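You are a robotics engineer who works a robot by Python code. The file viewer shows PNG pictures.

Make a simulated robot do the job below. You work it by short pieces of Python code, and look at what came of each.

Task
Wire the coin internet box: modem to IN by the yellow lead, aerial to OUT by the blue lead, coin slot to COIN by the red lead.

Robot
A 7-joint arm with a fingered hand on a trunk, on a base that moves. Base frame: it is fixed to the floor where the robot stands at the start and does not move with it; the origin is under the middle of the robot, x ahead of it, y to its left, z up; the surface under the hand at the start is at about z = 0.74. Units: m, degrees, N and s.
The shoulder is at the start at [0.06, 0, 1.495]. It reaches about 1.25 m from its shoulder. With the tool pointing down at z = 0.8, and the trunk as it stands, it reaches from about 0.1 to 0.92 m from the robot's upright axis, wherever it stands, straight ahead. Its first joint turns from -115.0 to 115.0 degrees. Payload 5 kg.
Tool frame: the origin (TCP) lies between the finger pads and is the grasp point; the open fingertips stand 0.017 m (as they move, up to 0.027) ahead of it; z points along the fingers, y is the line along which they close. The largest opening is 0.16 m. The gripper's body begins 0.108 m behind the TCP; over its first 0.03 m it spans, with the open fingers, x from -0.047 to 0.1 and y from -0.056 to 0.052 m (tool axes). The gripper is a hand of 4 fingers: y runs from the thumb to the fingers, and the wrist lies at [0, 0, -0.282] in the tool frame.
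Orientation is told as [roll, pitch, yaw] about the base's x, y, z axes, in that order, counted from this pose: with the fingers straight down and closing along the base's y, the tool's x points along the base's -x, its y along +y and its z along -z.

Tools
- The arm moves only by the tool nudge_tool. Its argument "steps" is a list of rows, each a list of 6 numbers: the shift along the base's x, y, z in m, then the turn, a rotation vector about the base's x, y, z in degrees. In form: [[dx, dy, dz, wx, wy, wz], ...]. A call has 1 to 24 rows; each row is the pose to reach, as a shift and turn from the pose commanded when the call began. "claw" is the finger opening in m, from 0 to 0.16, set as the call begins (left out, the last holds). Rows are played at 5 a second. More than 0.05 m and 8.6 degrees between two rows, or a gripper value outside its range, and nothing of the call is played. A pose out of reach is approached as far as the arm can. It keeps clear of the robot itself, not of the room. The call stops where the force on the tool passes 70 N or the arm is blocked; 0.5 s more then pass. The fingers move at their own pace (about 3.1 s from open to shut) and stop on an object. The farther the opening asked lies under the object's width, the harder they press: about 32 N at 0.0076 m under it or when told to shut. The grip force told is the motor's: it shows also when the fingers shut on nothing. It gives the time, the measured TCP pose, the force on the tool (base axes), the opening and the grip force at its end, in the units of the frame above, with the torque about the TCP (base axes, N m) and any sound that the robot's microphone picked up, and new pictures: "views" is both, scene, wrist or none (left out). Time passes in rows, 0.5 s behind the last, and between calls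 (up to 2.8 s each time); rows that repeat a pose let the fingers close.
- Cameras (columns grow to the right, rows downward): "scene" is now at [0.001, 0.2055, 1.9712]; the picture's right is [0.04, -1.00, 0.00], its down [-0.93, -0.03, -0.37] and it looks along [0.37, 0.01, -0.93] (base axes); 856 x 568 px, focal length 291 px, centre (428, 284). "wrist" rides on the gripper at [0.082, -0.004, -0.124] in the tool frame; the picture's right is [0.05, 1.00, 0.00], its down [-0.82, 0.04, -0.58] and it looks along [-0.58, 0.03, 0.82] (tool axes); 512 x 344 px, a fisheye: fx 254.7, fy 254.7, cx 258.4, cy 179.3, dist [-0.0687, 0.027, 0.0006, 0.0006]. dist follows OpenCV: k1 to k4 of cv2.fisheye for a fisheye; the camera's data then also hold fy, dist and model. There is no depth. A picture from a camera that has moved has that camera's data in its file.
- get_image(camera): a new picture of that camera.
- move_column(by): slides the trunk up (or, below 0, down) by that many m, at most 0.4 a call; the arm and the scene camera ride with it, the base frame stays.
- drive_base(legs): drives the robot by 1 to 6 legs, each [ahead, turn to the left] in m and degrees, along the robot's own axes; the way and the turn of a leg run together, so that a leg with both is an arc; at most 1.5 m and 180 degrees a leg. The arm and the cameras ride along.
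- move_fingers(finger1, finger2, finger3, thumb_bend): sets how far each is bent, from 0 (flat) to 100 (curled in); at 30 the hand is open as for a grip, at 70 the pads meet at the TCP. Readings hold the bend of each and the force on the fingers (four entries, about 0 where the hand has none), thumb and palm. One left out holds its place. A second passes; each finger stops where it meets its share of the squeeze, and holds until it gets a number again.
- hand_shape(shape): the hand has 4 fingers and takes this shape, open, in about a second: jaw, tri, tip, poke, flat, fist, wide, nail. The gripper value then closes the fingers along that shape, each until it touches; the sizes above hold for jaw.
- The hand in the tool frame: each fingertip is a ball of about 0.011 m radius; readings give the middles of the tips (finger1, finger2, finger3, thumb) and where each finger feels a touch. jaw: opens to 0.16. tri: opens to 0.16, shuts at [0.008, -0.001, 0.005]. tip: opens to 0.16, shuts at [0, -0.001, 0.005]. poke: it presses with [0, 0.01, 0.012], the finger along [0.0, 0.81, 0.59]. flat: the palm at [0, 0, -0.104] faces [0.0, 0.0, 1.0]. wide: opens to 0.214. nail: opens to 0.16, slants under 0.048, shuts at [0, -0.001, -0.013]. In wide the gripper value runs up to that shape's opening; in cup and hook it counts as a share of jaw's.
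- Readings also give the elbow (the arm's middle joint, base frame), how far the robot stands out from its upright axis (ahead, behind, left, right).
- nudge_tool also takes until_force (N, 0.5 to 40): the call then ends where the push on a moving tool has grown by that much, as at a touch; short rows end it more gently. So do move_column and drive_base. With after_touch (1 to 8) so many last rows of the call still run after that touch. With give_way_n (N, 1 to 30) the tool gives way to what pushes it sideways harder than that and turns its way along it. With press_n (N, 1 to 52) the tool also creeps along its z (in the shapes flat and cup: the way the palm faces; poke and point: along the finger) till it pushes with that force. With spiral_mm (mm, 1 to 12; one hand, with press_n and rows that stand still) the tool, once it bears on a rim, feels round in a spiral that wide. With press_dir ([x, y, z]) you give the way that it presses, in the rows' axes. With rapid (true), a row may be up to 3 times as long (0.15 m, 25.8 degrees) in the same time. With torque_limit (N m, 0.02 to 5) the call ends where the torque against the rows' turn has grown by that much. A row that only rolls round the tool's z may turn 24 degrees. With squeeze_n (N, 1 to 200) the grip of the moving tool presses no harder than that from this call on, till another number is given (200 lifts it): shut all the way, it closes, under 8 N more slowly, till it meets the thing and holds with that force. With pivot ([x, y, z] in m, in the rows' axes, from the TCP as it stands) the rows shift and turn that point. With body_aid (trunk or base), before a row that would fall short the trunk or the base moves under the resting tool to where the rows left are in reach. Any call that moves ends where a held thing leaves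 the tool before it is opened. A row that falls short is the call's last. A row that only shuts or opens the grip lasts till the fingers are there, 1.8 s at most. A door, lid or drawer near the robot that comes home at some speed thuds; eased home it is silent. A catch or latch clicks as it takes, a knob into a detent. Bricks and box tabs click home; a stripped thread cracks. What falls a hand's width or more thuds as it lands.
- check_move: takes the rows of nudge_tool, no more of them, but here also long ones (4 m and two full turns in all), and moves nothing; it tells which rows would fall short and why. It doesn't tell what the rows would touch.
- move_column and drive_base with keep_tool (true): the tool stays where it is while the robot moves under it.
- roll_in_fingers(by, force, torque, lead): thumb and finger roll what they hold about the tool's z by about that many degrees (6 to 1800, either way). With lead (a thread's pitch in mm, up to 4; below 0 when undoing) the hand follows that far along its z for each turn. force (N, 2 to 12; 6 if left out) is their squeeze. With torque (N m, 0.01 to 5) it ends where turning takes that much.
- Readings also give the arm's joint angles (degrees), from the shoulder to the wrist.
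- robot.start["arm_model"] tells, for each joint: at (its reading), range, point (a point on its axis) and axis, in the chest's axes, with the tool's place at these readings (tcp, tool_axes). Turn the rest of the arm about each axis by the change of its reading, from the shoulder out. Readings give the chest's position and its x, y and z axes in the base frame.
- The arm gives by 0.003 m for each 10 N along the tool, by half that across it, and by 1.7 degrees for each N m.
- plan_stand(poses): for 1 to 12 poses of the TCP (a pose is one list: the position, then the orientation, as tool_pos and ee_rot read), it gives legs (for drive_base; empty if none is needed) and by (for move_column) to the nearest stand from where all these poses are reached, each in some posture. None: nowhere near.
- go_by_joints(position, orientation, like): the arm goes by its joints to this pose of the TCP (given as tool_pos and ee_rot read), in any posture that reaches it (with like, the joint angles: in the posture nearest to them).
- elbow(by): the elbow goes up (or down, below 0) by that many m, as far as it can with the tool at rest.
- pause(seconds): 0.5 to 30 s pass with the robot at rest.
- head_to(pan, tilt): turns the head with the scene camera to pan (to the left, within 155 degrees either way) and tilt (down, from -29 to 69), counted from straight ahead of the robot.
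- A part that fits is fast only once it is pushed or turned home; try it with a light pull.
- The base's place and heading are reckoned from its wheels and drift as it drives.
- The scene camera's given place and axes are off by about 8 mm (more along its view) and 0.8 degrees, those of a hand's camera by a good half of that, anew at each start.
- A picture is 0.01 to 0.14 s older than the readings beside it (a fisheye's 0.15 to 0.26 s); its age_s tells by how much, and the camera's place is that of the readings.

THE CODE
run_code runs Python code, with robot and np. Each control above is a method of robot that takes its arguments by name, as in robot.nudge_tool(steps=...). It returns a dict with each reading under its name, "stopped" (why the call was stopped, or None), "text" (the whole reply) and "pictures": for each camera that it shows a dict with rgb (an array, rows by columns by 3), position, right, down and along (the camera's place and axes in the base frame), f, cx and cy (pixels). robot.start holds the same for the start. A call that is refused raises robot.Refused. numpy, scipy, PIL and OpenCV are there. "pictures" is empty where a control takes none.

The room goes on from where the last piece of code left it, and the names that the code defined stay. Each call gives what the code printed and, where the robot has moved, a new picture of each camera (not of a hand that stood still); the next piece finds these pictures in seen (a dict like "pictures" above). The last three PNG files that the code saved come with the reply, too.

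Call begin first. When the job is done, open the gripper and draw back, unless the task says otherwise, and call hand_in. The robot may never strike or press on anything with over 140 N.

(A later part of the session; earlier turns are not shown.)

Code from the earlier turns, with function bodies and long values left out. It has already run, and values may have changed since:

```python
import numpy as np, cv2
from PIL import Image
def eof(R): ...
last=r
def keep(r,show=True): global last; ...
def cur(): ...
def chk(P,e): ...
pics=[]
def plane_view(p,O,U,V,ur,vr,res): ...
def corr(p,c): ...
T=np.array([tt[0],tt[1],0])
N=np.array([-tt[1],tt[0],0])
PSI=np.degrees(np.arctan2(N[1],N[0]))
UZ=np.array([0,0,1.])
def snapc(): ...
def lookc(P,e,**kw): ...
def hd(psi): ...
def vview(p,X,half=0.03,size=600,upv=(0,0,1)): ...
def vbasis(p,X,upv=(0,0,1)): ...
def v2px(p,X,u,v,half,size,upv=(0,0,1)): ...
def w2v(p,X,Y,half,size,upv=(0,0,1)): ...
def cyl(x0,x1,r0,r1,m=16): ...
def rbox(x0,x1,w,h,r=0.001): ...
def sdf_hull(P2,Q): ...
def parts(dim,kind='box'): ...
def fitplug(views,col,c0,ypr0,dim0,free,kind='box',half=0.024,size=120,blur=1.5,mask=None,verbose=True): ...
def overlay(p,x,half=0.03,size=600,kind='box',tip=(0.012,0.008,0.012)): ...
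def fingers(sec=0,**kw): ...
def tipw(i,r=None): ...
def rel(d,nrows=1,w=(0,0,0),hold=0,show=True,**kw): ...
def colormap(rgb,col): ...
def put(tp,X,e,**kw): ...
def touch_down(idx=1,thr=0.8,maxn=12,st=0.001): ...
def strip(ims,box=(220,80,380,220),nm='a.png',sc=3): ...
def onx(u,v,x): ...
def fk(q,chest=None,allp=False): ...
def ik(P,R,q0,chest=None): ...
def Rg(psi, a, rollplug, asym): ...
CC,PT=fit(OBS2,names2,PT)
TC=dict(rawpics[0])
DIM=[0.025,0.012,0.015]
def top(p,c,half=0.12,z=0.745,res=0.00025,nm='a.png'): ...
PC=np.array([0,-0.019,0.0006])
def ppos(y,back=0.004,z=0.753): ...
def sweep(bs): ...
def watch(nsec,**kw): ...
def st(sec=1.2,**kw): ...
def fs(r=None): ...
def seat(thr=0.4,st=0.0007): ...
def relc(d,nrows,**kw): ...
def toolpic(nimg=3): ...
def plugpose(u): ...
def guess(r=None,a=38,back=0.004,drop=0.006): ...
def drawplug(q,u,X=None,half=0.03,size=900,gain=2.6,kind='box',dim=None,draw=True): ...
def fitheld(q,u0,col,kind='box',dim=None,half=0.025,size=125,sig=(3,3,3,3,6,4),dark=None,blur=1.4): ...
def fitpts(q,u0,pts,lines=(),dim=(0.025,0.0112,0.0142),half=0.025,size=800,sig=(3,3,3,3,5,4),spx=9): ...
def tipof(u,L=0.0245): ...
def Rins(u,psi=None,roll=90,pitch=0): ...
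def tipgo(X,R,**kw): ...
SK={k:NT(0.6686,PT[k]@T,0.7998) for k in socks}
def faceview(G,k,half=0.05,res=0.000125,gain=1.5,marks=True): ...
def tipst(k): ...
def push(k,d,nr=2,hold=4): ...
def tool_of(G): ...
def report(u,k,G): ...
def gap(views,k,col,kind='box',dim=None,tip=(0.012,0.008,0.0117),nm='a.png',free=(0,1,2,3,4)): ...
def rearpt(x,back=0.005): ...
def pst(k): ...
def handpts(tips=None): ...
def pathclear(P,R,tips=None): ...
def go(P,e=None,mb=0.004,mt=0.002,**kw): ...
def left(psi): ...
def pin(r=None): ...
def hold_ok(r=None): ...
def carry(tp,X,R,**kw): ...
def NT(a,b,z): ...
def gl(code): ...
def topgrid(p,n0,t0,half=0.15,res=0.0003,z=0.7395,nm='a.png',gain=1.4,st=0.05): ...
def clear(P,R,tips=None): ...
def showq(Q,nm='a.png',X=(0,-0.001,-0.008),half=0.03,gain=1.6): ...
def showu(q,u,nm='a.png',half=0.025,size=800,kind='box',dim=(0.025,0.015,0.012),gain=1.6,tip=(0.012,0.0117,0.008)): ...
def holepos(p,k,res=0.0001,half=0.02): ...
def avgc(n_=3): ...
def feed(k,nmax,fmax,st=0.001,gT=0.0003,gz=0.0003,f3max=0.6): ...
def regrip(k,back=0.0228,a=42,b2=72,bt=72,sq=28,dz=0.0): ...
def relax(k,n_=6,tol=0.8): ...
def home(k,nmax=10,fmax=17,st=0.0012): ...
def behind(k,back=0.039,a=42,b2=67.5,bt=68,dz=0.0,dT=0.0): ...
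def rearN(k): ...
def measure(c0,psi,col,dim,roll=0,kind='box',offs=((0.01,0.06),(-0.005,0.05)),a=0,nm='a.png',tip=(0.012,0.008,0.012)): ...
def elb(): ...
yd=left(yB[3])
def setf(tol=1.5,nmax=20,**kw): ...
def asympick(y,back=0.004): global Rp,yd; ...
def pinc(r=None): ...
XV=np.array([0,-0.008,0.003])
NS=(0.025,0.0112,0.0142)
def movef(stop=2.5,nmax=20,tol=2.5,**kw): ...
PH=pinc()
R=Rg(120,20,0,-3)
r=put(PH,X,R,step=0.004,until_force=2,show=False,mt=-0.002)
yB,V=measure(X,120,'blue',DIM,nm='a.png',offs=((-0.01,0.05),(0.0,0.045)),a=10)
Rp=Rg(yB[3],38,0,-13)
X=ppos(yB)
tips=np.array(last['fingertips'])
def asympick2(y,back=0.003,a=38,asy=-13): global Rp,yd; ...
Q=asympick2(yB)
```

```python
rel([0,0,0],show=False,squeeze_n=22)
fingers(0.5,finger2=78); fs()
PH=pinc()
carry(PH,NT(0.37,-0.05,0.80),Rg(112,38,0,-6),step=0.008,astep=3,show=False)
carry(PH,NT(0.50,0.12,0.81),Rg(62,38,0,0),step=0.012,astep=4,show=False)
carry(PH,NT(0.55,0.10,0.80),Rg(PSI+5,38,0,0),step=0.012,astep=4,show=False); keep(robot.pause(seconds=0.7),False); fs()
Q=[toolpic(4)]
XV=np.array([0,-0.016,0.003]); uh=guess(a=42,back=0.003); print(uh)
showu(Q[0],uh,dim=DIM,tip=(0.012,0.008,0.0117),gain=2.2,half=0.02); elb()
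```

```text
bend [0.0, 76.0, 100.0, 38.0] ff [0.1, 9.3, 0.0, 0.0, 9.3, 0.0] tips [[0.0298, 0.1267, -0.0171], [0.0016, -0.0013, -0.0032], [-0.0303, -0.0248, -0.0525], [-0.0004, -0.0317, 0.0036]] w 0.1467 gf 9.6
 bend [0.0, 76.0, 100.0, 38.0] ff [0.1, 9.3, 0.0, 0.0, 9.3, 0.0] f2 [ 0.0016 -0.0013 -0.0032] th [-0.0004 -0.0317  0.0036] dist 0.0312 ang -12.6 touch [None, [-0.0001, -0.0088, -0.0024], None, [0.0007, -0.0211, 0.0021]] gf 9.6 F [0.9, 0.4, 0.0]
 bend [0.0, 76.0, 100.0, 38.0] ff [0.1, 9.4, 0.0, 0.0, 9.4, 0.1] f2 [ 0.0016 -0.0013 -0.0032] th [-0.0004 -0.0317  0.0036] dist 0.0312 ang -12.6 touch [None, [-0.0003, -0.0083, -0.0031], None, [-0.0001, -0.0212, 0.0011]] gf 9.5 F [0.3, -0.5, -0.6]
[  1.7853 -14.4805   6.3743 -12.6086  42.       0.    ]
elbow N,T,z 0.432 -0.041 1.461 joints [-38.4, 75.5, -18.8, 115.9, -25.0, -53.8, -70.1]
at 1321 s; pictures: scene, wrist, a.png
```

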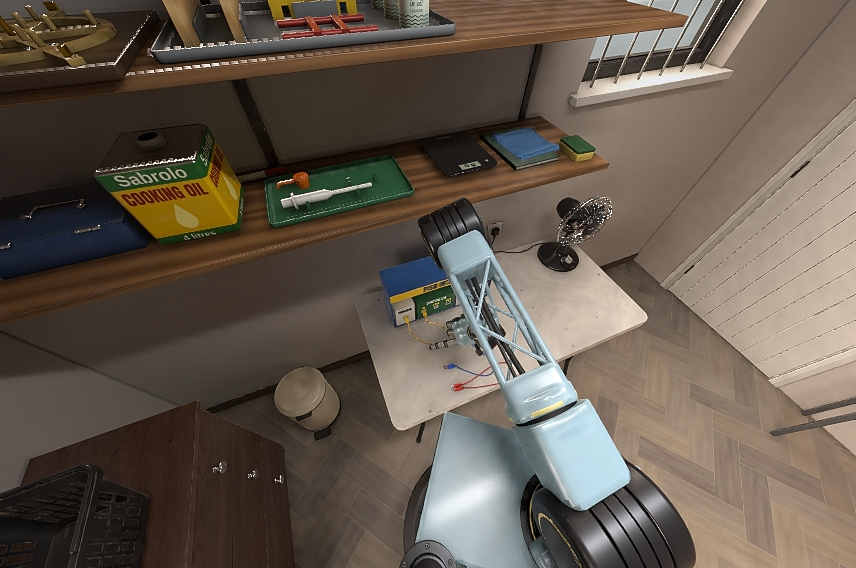

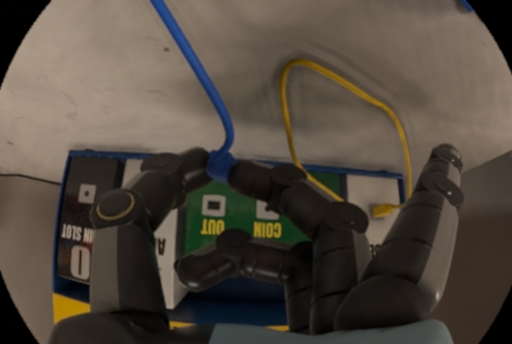

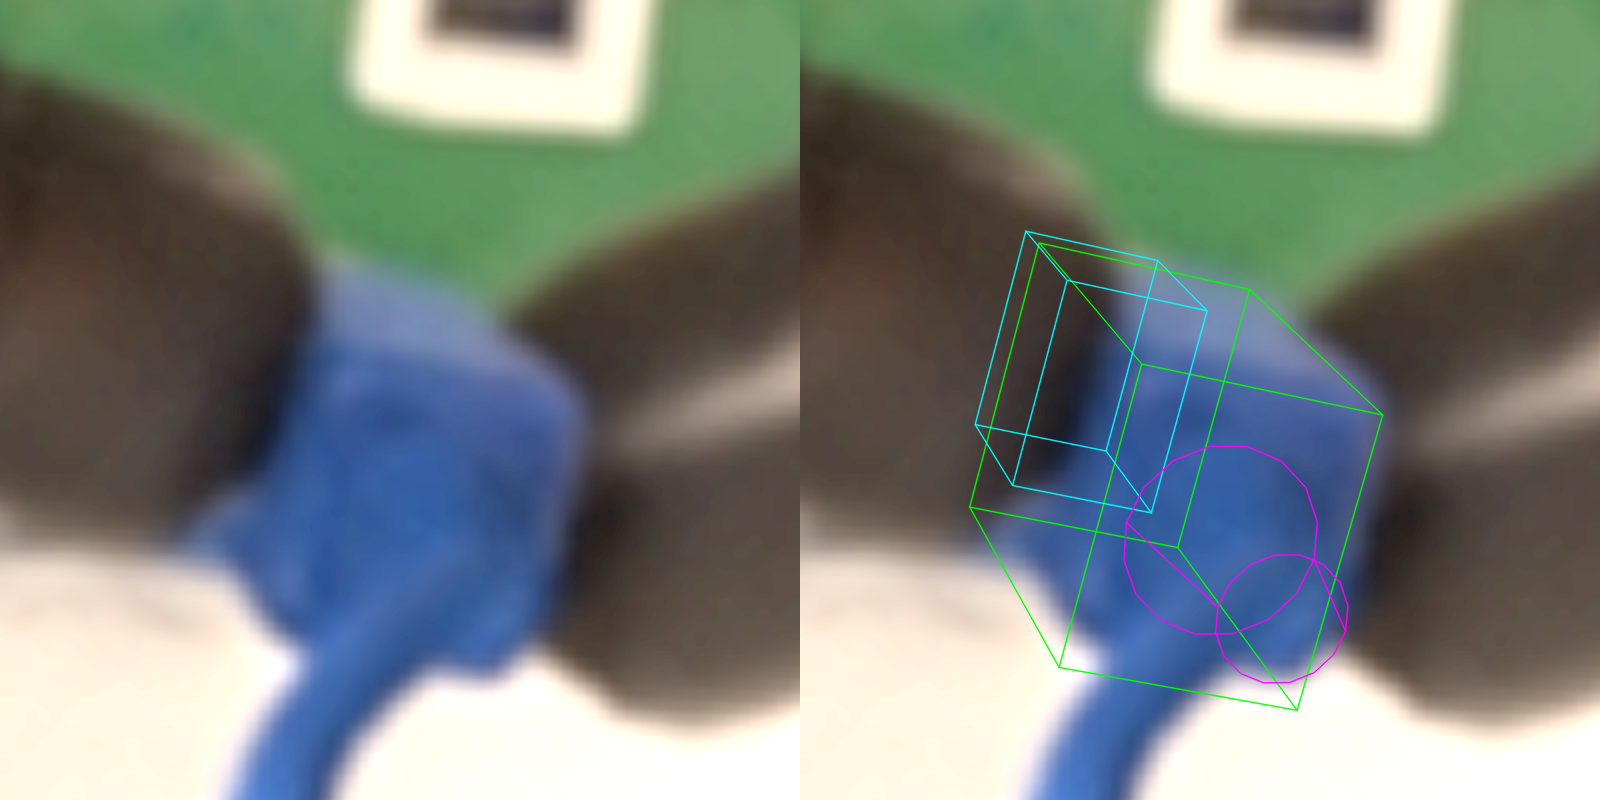

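```python
pts=[('fTR',(448,292)),('rTR',(578,405)),('rTL',(335,350)),('rBR',(500,675)),('rBL',(282,638))]
uh=fitpts(Q[0],uh,pts,dim=NS,half=0.02,size=800,sig=(2,1.5,2,3,8,3),spx=10)
c_,R_=plugpose(uh); print('pinch in plug frame',R_.T@(pinc()-c_))
R=Rins(uh,roll=90)
for d in (0.0,0.008,0.012): print(d,clear(SK['OUT']+N*d-R@tipof(uh),R))
carry(tipof(uh),SK['OUT']-N*0.07+UZ*0.03,Rins(uh,roll=0),step=0.012,astep=4,show=False)
carry(tipof(uh),SK['OUT']-N*0.07+UZ*0.03,Rins(uh,roll=45),step=0.012,astep=4,show=False); elb()
carry(tipof(uh),SK['OUT']-N*0.06+UZ*0.03,Rins(uh,roll=90),step=0.012,astep=4,show=False); elb()
carry(tipof(uh),SK['OUT']-N*0.035+UZ*0.012-T*0.028,Rins(uh,roll=90),step=0.008,astep=4,show=False); keep(robot.pause(seconds=0.7),False); fs()
Q=[toolpic(4)]
showu(Q[0],uh,dim=DIM,tip=(0.012,0.008,0.0117),gain=2.2,half=0.02); elb()
```

```text
held [  1.106  -14.8462   6.3808 -11.2767  44.0209  -0.547 ] sd [0.9927 0.3582 1.4606 1.6797 1.3908 1.3709] res [ 0.  -0.1 -0.5 -0.9  1.1  0.1 -0.   0.5 -0.7  0.4 -0.3 -0.2  0.   0.4  0.3 -0.2]
pinch in plug frame [-0.0041  0.0005  0.0049]
0.0 ((0.0123, 'th'), (0.0078, 'thk'))
0.008 ((0.0043, 'th'), (0.0078, 'thk'))
0.012 ((0.0003, 'th'), (0.0078, 'thk'))
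elbow N,T,z 0.384 0.138 1.478 joints [-15.7, 72.9, -7.7, 110.6, -53.5, -58.6, -38.2]
elbow N,T,z 0.336 0.252 1.354 joints [-0.4, 87.3, -1.6, 88.1, -84.2, -80.2, 4.5]
 bend [0.0, 76.0, 100.0, 38.0] ff [0.1, 9.3, 0.1, 0.0, 9.5, 0.0] f2 [ 0.0016 -0.0013 -0.0032] th [-0.0004 -0.0317  0.0036] dist 0.0312 ang -12.6 touch [None, [-0.0003, -0.0085, -0.002], None, [0.0002, -0.0203, 0.0013]] gf 9.4 F [0.5, 0.0, -0.3]
elbow N,T,z 0.346 0.24 1.338 joints [-2.6, 89.5, 0.5, 85.8, -81.7, -78.0, 4.3]
at 1330 s; pictures: scene, wrist, a.png
```

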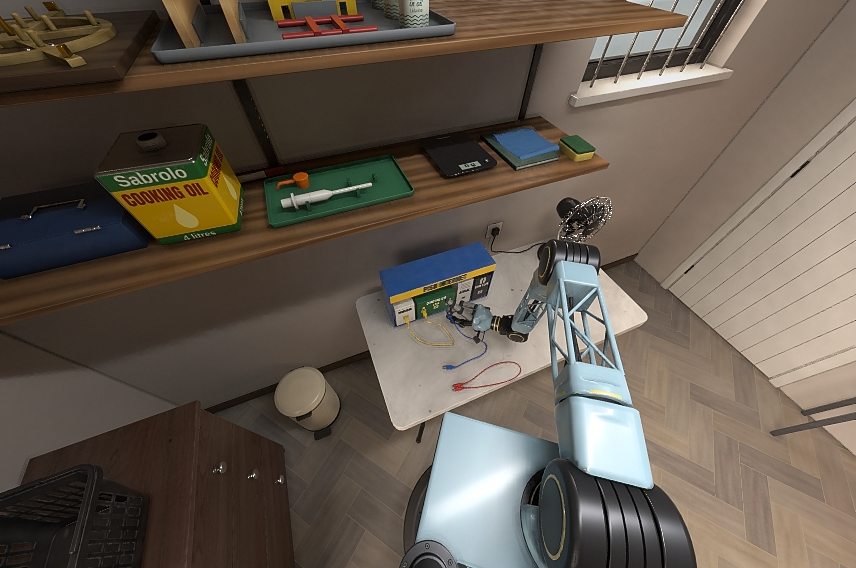

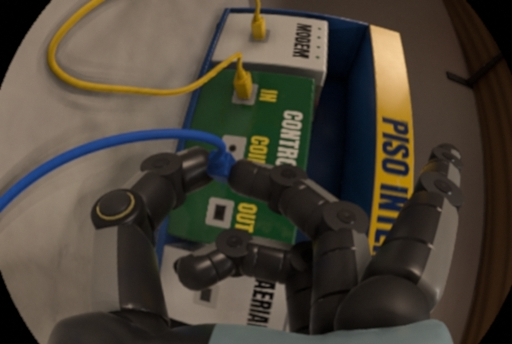

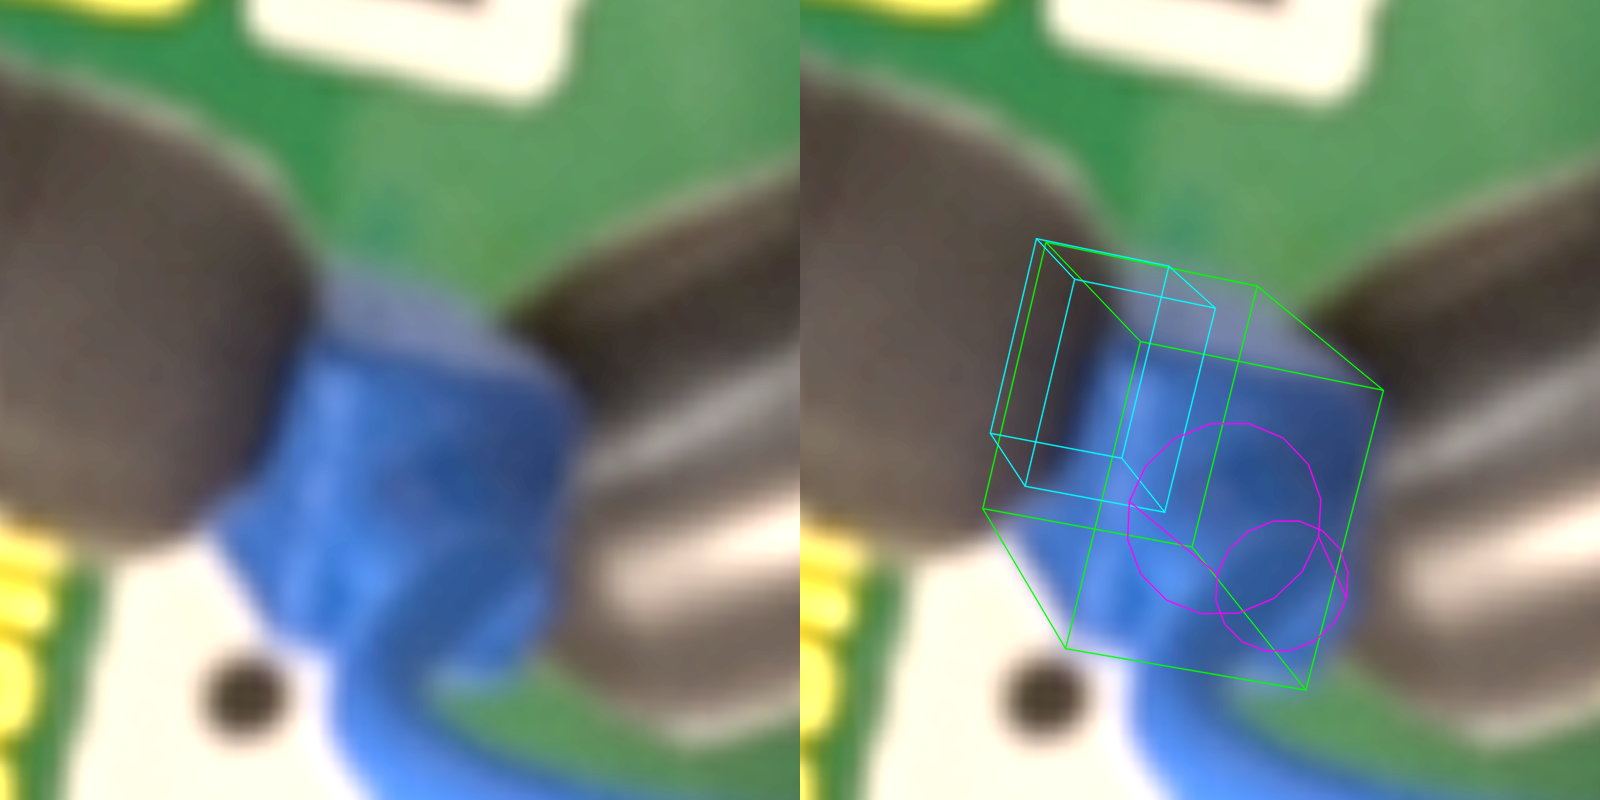

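```python
def holepos(p,k,res=0.0001,half=0.016):
    v=plane_view(p,SK[k],T,UZ,(-half,half),(-half,half),res).astype(float); g=v.mean(2); c=int(half/res)
    sub=cv2.GaussianBlur(g,(0,0),8)[c-40:c+40,c-40:c+40]; iy,ix=np.unravel_index(sub.argmin(),sub.shape); iy+=c-40; ix+=c-40
    lo=np.median(g[iy-12:iy+12,ix-12:ix+12]); hi=np.percentile(g[c-100:c+100,c-100:c+100],75)
    m=(g<(lo+hi)/2).astype(np.uint8); nl,lab=cv2.connectedComponents(m); mm=lab==lab[iy,ix]; yy,xx=np.nonzero(mm)
    o=np.array([xx.mean()*res-half,half-yy.mean()*res]); print(k,'hole dT,dz mm',(o*1000).round(2),'size',round(np.ptp(xx)*res*1000,1),round(np.ptp(yy)*res*1000,1))
    return o
R=Rins(uh,roll=90); O=[];ims=[]
for dn,dz,dt in ((0.022,0.004,-0.026),(0.014,0.0,-0.022)):
    carry(tipof(uh),SK['OUT']-N*dn+UZ*dz+T*dt,R,show=False,step=0.004); keep(robot.pause(seconds=0.7),False); tipst('OUT')
    pa=avgc(); O.append(holepos(pa,'OUT')); ims.append(faceview(pa,'OUT',half=0.03,res=0.0001,gain=2.0))
Image.fromarray(np.hstack(ims)).save('a.png')
```

```text
tip rel socket N,T,z mm -22.7 -26.3 2.6  F N,T,z 0.2 0.0 -0.3  M -0.04 -0.05 0.02 ff [0.1, 9.4, 0.0, 0.0, 9.5, 0.0] snd []
OUT hole dT,dz mm [-0.62 -0.68] size 12.6 8.7
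 tip rel socket N,T,z mm -14.1 -22.5 2.8  F N,T,z -0.2 0.0 -0.1  M -0.01 0.02 0.01 ff [0.0, 9.3, 0.1, 0.0, 9.5, 0.0] snd []
OUT hole dT,dz mm [-1.18  0.71] size 12.6 8.5
at 1334 s; pictures: scene, wrist, a.png
```

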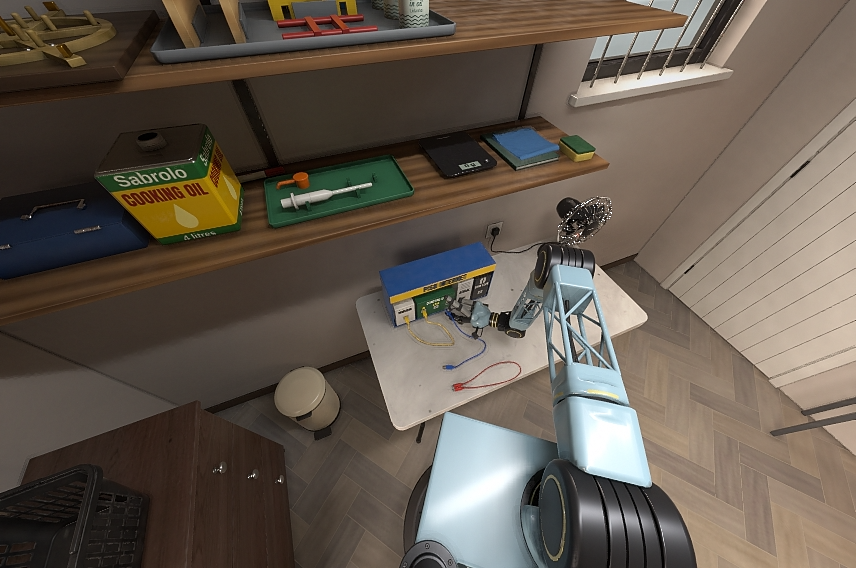

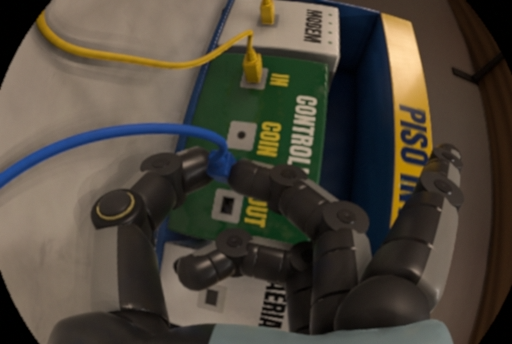

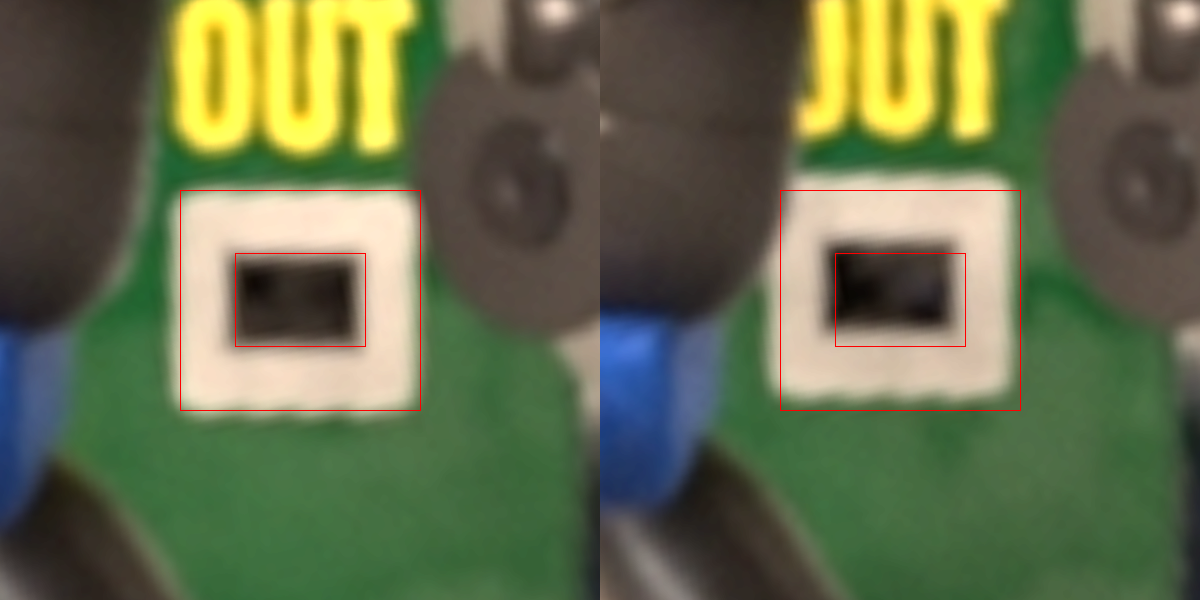

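```python
oc=holepos(pa,'COIN'); oo=O[-1]
def aim(k,o,ref,oref,dn,iters=2):
    # o: hole offset of k, oref: offset of the reference hole, both in the same picture
    P,R=cur(); X=P+R@tipof(uh)-SK[k]
    rel(T*(o[0]-X@T)+UZ*(o[1]-X[2])+N*(-dn-X@N),8,hold=4,show=False)
    for i in range(iters):
        keep(robot.pause(seconds=0.5),False); p=avgc(2); o2=o+holepos(p,ref)-oref
        P,R=cur(); X=P+R@tipof(uh)-SK[k]; d=np.array([o2[0]-X@T,o2[1]-X[2]]); print(' miss T,z mm',(d*1000).round(2),'N',round(X@N*1000,1))
        if np.abs(d).max()<0.0005 or np.abs(d).max()>0.004: break
        if i<iters-1: rel(T*d[0]+UZ*d[1],2,hold=4,show=False)
aim('OUT',oo,'COIN',oc,0.006,iters=3); tipst('OUT')
Q=[toolpic(2)]
F=feed('OUT',16,5.5)
Q.append(toolpic(2)); showq(Q,X=XV,gain=2.0)
```

```text
COIN hole dT,dz mm [-0.66  0.88] size 6.3 6.2
COIN hole dT,dz mm [-0.69  0.17] size 6.2 6.3
 miss T,z mm [-0.36  0.25] N -5.8
 tip rel socket N,T,z mm -5.8 -0.8 -0.3  F N,T,z -0.1 -0.2 -0.4  M -0.01 -0.01 0.02 ff [0.0, 9.4, 0.0, 0.1, 9.5, 0.0] snd []
 tip rel socket N,T,z mm -4.3 -0.0 -0.2  F N,T,z -0.1 0.1 -0.1  M 0.0 0.01 0.0 ff [0.1, 9.4, 0.0, 0.0, 9.5, 0.0] snd []
 tip rel socket N,T,z mm -4.3 -0.0 -0.2  F N,T,z -0.1 -0.2 0.1  M 0.01 0.03 0.01 ff [0.0, 9.4, 0.0, 0.1, 9.5, 0.0] snd []
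 tip rel socket N,T,z mm -3.4 -0.9 -0.2  F N,T,z 0.1 -0.2 -0.2  M -0.05 0.03 -0.02 ff [0.1, 9.3, 0.0, 0.1, 9.5, 0.0] snd []
 tip rel socket N,T,z mm -1.9 -0.4 -0.4  F N,T,z -0.1 0.4 -0.4  M -0.02 -0.0 0.0 ff [0.0, 9.4, 0.0, 0.0, 9.4, 0.1] snd []
 tip rel socket N,T,z mm 0.3 -0.6 -0.5  F N,T,z -0.2 -0.1 -0.3  M 0.01 0.04 -0.02 ff [0.0, 9.4, 0.0, 0.0, 9.5, 0.0] snd []
 tip rel socket N,T,z mm -0.4 -0.8 -0.5  F N,T,z -0.2 -0.1 -0.1  M -0.02 0.01 0.0 ff [0.0, 9.5, 0.1, 0.0, 9.5, 0.1] snd []
 tip rel socket N,T,z mm 2.5 -1.0 -0.7  F N,T,z 0.0 -0.1 -0.3  M 0.01 -0.01 0.02 ff [0.0, 9.4, 0.0, 0.0, 9.5, 0.1] snd []
 tip rel socket N,T,z mm 1.6 -1.1 -1.0  F N,T,z -0.2 -0.2 0.2  M -0.03 0.0 0.01 ff [0.0, 9.4, 0.0, 0.1, 9.4, 0.0] snd []
 tip rel socket N,T,z mm 3.4 -0.5 0.4  F N,T,z -0.2 -0.1 -0.3  M -0.03 0.02 0.0 ff [0.0, 9.4, 0.1, 0.0, 9.5, 0.1] snd []
 tip rel socket N,T,z mm 4.1 -1.4 -1.1  F N,T,z -2.3 -0.1 0.2  M -0.01 -0.05 0.01 ff [0.0, 9.9, 0.0, 0.1, 9.9, 0.1] snd []
 tip rel socket N,T,z mm 4.2 -1.4 -1.3  F N,T,z -4.0 -0.2 0.3  M 0.0 -0.04 0.0 ff [0.0, 10.7, 0.0, 0.0, 10.2, 0.0] snd []
 tip rel socket N,T,z mm 4.4 -1.3 -1.4  F N,T,z -6.3 -0.9 0.6  M 0.01 -0.06 -0.04 ff [0.0, 11.3, 0.0, 0.1, 10.5, 0.0] snd []
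at 1348 s; pictures: scene, wrist, a.png
```

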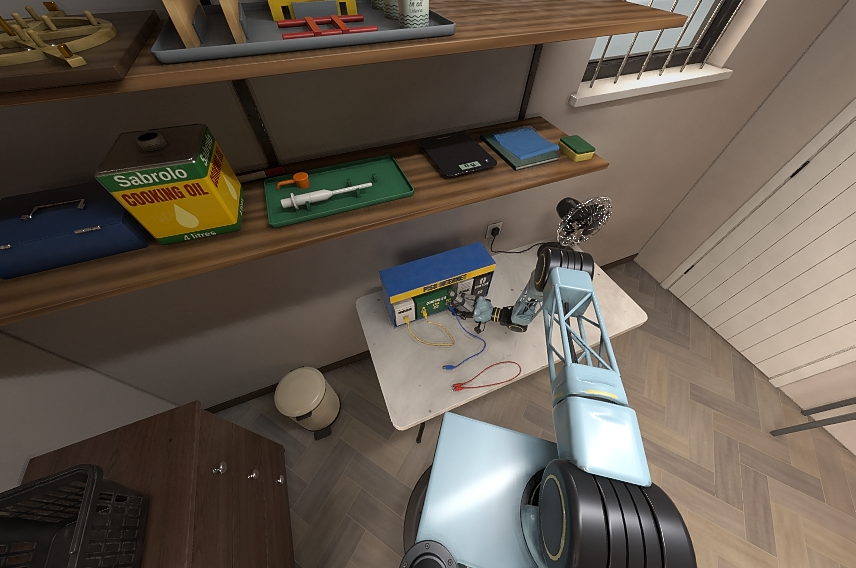

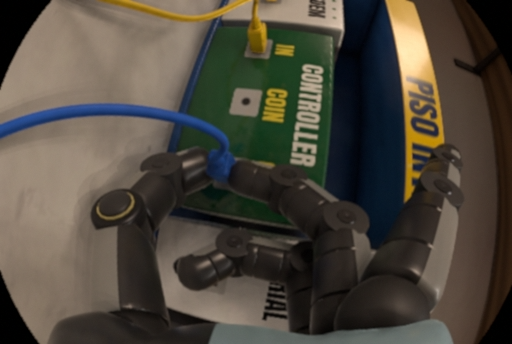

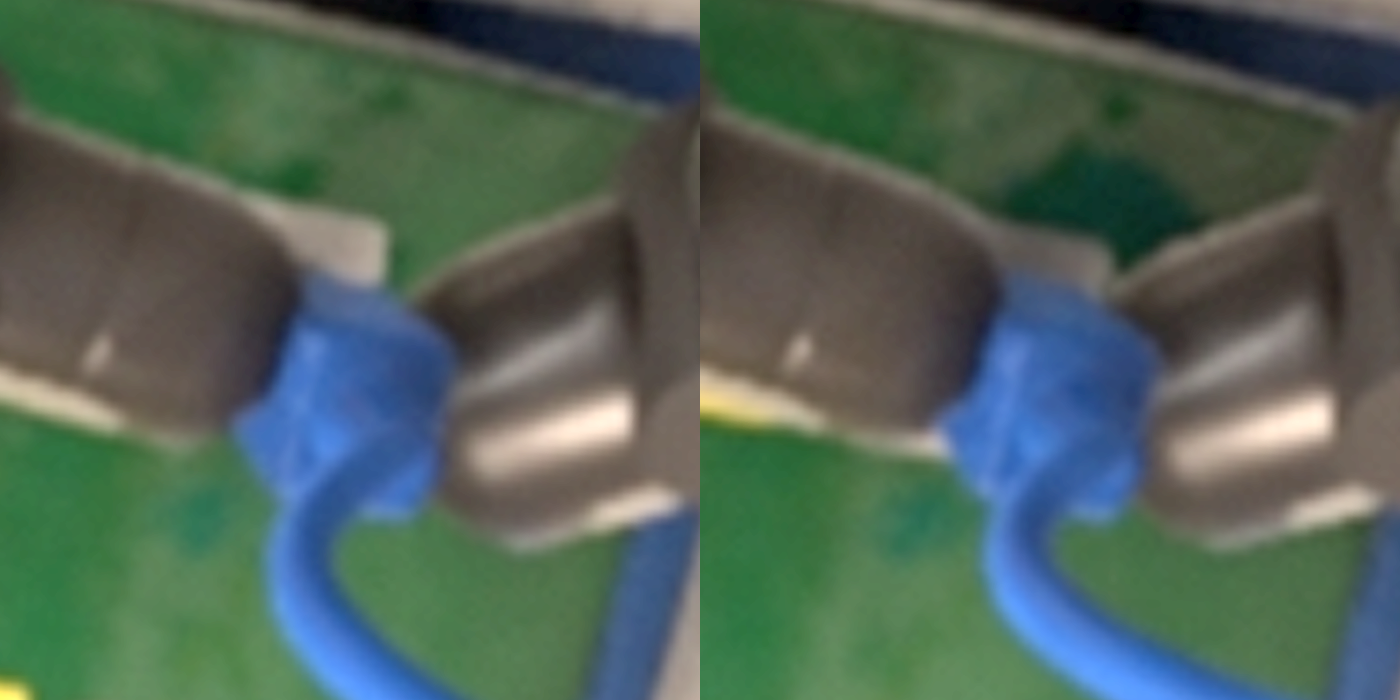

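```python
push('OUT',-N*0.002,nr=1,hold=3)
keep(robot.pause(seconds=0.5),False); p=avgc(3); o2=oo+holepos(p,'COIN')-oc; tipst('OUT'); print('hole est',o2*1000)
im=faceview(p,'OUT',half=0.04,res=0.0001,gain=2.0)
Image.fromarray(im).save('a.png')
q=dict(TC); q['rgb']=p['rgb']; showu(q,uh,dim=DIM,tip=(0.012,0.008,0.0117),gain=2.2,half=0.02,nm='b.png')
```

```text
tip rel socket N,T,z mm 4.1 -1.2 -1.4  F N,T,z -2.5 -0.2 0.3  M -0.0 -0.06 -0.01 ff [0.0, 10.2, 0.1, 0.0, 10.2, 0.0] snd []
COIN hole dT,dz mm [-0.49  0.52] size 6.2 6.1
 tip rel socket N,T,z mm 4.1 -1.2 -1.4  F N,T,z -2.2 -0.5 0.2  M 0.01 -0.05 -0.02 ff [0.0, 10.5, 0.0, 0.0, 10.2, 0.0] snd []
hole est [-1.0139  0.3479]
at 1349 s; pictures: scene, wrist, a.png, b.png
```

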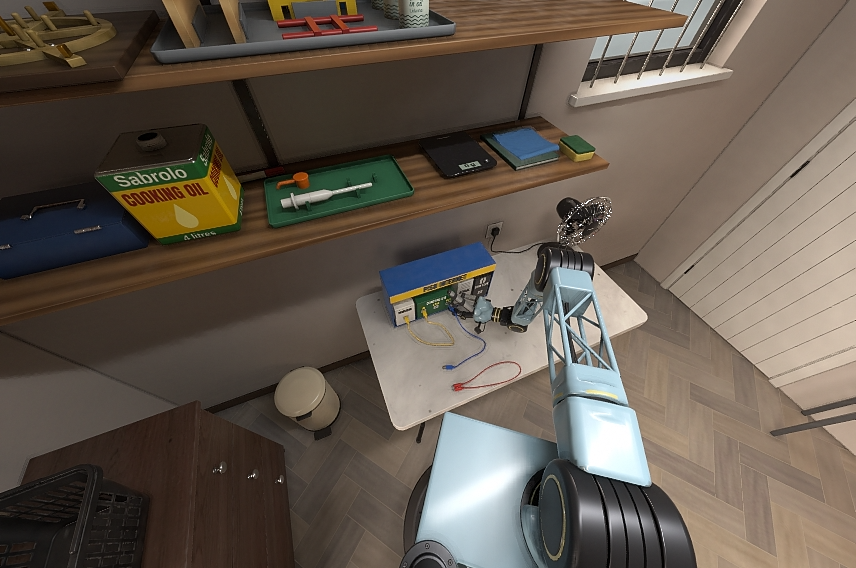

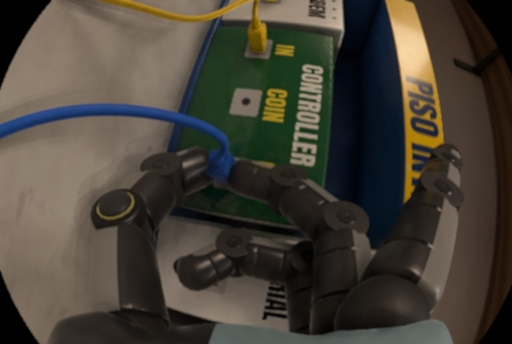

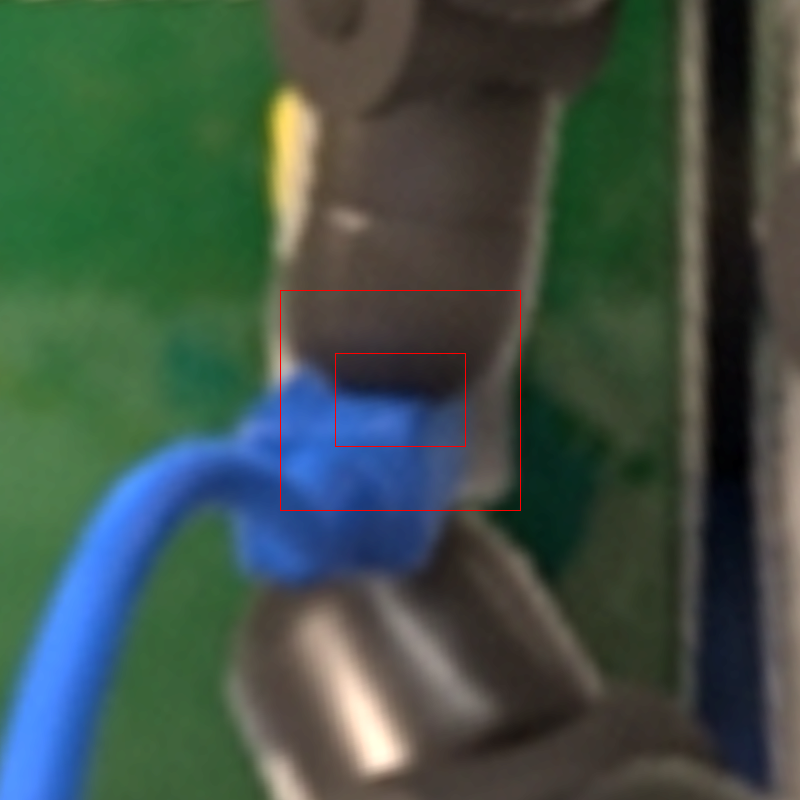

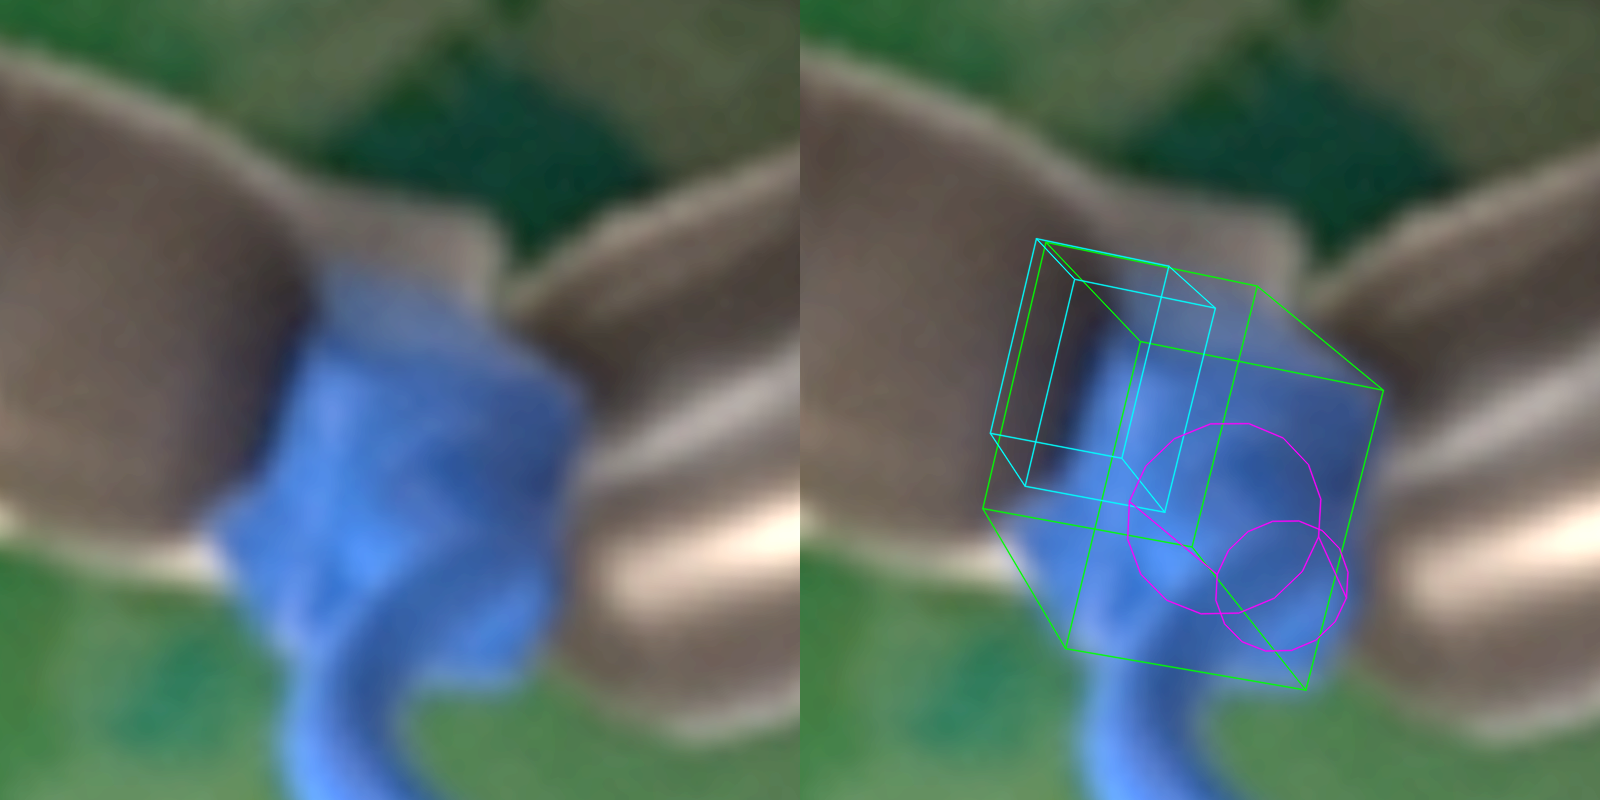

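```python
for i in range(8):
    F=push('OUT',UZ*0.0005,nr=1,hold=3)
    if -F@N<0.8: break
```

```text
tip rel socket N,T,z mm 4.0 -1.2 -0.6  F N,T,z -1.6 0.2 -0.2  M -0.04 -0.06 0.0 ff [0.0, 9.9, 0.0, 0.1, 10.2, 0.0] snd []
 tip rel socket N,T,z mm 4.0 -1.2 -0.6  F N,T,z -1.1 -0.0 -0.4  M 0.01 -0.03 -0.01 ff [0.0, 9.7, 0.1, 0.0, 10.2, 0.1] snd []
 tip rel socket N,T,z mm 4.3 0.7 2.9  F N,T,z -0.5 0.1 -0.2  M 0.02 -0.01 0.01 ff [0.0, 9.8, 0.0, 0.0, 10.1, 0.1] snd []
at 1352 s; pictures: scene, wrist
```

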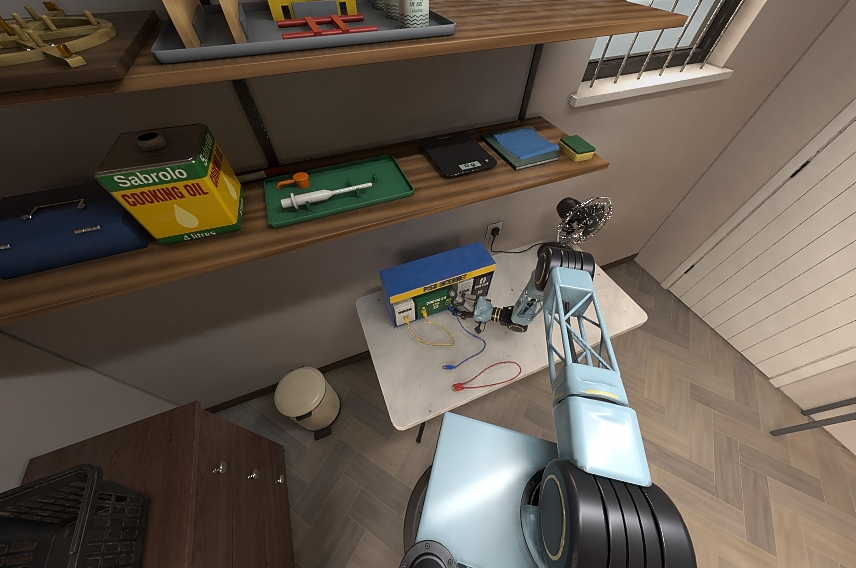

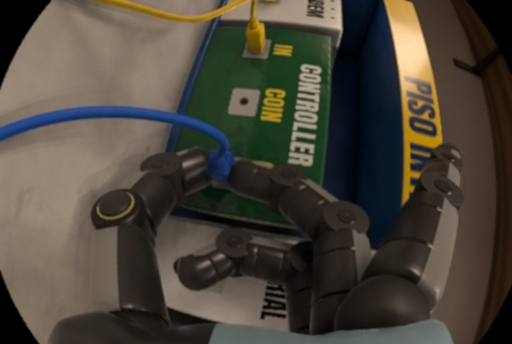

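```python
F=feed('OUT',10,6.0)
keep(robot.pause(seconds=0.5),False); p=avgc(2); o2=oo+holepos(p,'COIN')-oc; tipst('OUT'); print('hole est',o2*1000)
```

```text
tip rel socket N,T,z mm 4.5 0.6 3.1  F N,T,z -3.1 -0.5 -0.1  M 0.0 -0.05 0.0 ff [0.0, 9.9, 0.1, 0.1, 10.4, 0.1] snd []
 tip rel socket N,T,z mm 4.7 0.6 2.7  F N,T,z -5.7 -0.4 0.6  M 0.01 -0.07 -0.03 ff [0.0, 10.9, 0.0, 0.0, 10.4, 0.1] snd []
 tip rel socket N,T,z mm 4.7 0.7 2.8  F N,T,z -6.2 -0.4 0.2  M 0.01 -0.09 0.0 ff [0.0, 10.9, 0.0, 0.0, 10.6, 0.0] snd []
COIN hole dT,dz mm [-1.44 -0.42] size 6.3 6.2
 tip rel socket N,T,z mm 4.7 0.7 2.8  F N,T,z -5.9 -0.2 0.6  M -0.02 -0.04 -0.01 ff [0.1, 11.0, 0.0, 0.0, 10.5, 0.0] snd []
hole est [-1.9668 -0.5871]
at 1355 s; pictures: scene, wrist
```

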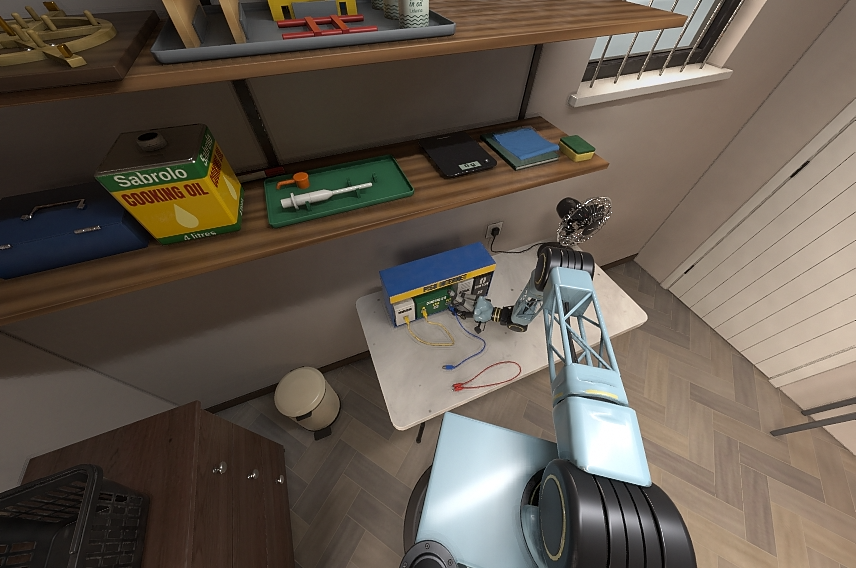

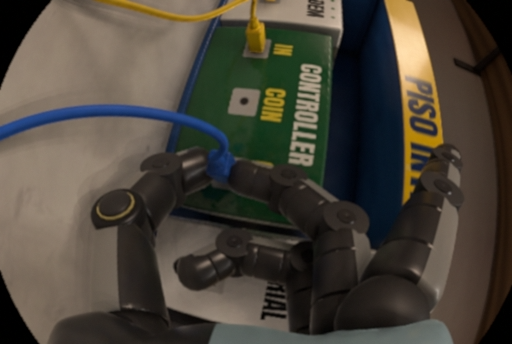

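```python
push('OUT',-N*0.004,nr=2,hold=3)
print({k:v for k,v in TC.items() if k!='rgb'})
def toolfrom(p):
    Rc=np.array([p['right'],p['down'],p['along']]).T; Rt=np.array([TC['right'],TC['down'],TC['along']]).T
    R=Rc@Rt.T; return np.array(p['position'])-R@np.array(TC['position']),R
for nm_,p_ in (('pa',pa),('p',p)):
    P_,R_=toolfrom(p_); X=P_+R_@tipof(uh)-SK['OUT']; print(nm_,'tip from picture pose',(np.array([X@N,X@T,X[2]])*1000).round(2),'tool',P_,p_['tool_pos'],eof(R_),p_['ee_rot'])
```

```text
tip rel socket N,T,z mm 3.9 0.5 2.6  F N,T,z -0.1 -0.1 -0.4  M -0.02 -0.05 -0.01 ff [0.0, 9.8, 0.1, 0.0, 9.9, 0.0] snd []
{'position': array([ 0.0882,  0.0023, -0.1273]), 'right': array([ 0.0547,  0.9985, -0.0038]), 'down': array([-0.8139,  0.0424, -0.5795]), 'along': array([-0.5785,  0.0348,  0.815 ]), 'f': 254.7, 'cx': 258.4, 'cy': 179.3, 'fy': 254.7, 'dist': array([-0.0687,  0.027 ,  0.0006,  0.0006]), 'model': 'fisheye', 'age_s': 0.203, 'tool_pos': array([0.3593, 0.2495, 0.8209]), 'ee_rot': array([ 0.,  0., 90.])}
pa tip from picture pose [-13.63 -21.58   2.2 ] tool [0.5531 0.3123 0.8177] [0.5522 0.3128 0.8184] [79.2621 -0.3818 -6.5652] [79.2 -0.4 -6.5]
p tip from picture pose [ 3.93 -0.18  0.45] tool [0.5802 0.3061 0.8161] [0.5813 0.306  0.8184] [79.1608 -0.0904 -6.5479] [79.1 -0.2 -6.6]
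at 1356 s; pictures: scene, wrist
```

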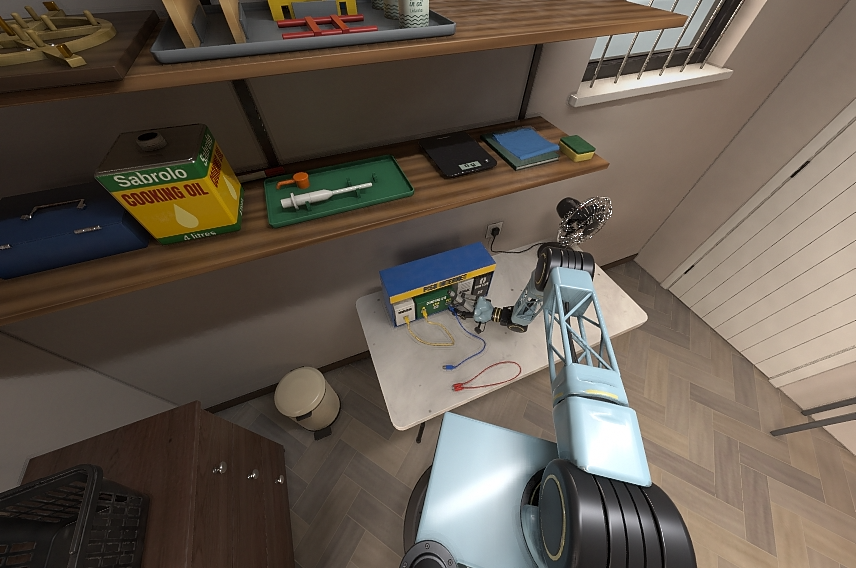

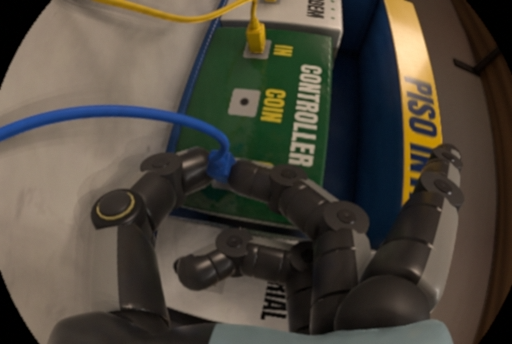

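```python
def tipcam(p,k,u=None):
    P_,R_=toolfrom(p); X=P_+R_@tipof(uh if u is None else u)-SK[k]; return np.array([X@N,X@T,X[2]])
print(len(pics))
c_,R_=plugpose(uh); u0=uh.copy(); u0[:3]-=3.3*R_[:,0]
pts=[('fTR',(448,290)),('rTR',(580,402)),('rTL',(335,347)),('rBR',(505,680)),('rBL',(282,645)),('fBL',(207,527))]
u1=fitpts(q,u0,pts,dim=(0.0242,0.0112,0.0142),half=0.02,size=800,sig=(0.8,1.5,0.8,3,8,3),spx=10)
showu(q,u1,dim=DIM,tip=(0.012,0.008,0.0117),gain=2.2,half=0.02,nm='b.png')
for i in range(-14,0):
    p_=corr(pics[i],CC)
    try:
        o2=oo+holepos(p_,'COIN')-oc
        print(i,'old',((tipcam(p_,'OUT')-[0,*o2])*1000).round(1),'new',((tipcam(p_,'OUT',u1)-[0,*o2])*1000).round(1))
    except Exception as ex: print(i,ex)
```

```text
343
held [  3.0875 -14.8113   3.9826  -9.3175  45.1722  -0.1182] sd [0.4547 0.2318 0.6618 1.4917 1.0324 1.3377] res [ 0.8  0.9 -0.5 -1.   0.6  0.3  0.3  0.4 -0.4  0.4 -0.8 -0.7 -0.5  0.3 -0.2  0.7  0.1  0.1]
COIN hole dT,dz mm [-0.66  0.89] size 6.3 6.2
-14 old [-13.6 -20.4   1.5] new [-16.7 -20.6   1.5]
COIN hole dT,dz mm [-0.65  0.88] size 6.3 6.2
-13 old [-13.6 -20.4   1.5] new [-16.7 -20.6   1.5]
COIN hole dT,dz mm [-0.67  0.87] size 6.3 6.2
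-12 old [-13.6 -20.4   1.5] new [-16.7 -20.6   1.6]
COIN hole dT,dz mm [-0.69  0.18] size 6.2 6.2
-11 old [-5.7  1.2 -0.3] new [-8.8  1.  -0.3]
COIN hole dT,dz mm [-0.69  0.16] size 6.2 6.3
-10 old [-5.7  1.2 -0.3] new [-8.8  1.  -0.2]
COIN hole dT,dz mm [-0.69  0.17] size 6.2 6.2
-9 old [-5.7  1.2 -0.3] new [-8.8  1.  -0.3]
COIN hole dT,dz mm [-0.68  0.17] size 6.2 6.2
-8 old [-5.7  1.2 -0.3] new [-8.8  1.  -0.3]
COIN hole dT,dz mm [-1.51  1.19] size 6.2 6.2
-7 old [ 3.7  1.8 -0.3] new [ 0.7  1.6 -0.2]
COIN hole dT,dz mm [-1.51  1.18] size 6.2 6.1
-6 old [ 3.7  1.8 -0.3] new [ 0.7  1.6 -0.2]
COIN hole dT,dz mm [-0.5   0.51] size 6.2 6.2
-5 old [ 4.   1.6 -0.4] new [ 0.9  1.4 -0.3]
COIN hole dT,dz mm [-0.5   0.51] size 6.2 6.1
-4 old [ 4.   1.6 -0.4] new [ 0.9  1.4 -0.3]
COIN hole dT,dz mm [-0.49  0.52] size 6.2 6.2
-3 old [ 4.   1.6 -0.4] new [ 0.9  1.4 -0.3]
COIN hole dT,dz mm [-1.45 -0.42] size 6.3 6.2
-2 old [3.9 1.8 1. ] new [0.9 1.6 1.1]
COIN hole dT,dz mm [-1.45 -0.42] size 6.3 6.2
-1 old [3.9 1.8 1. ] new [0.9 1.6 1.1]
at 1356 s; pictures: b.png
```

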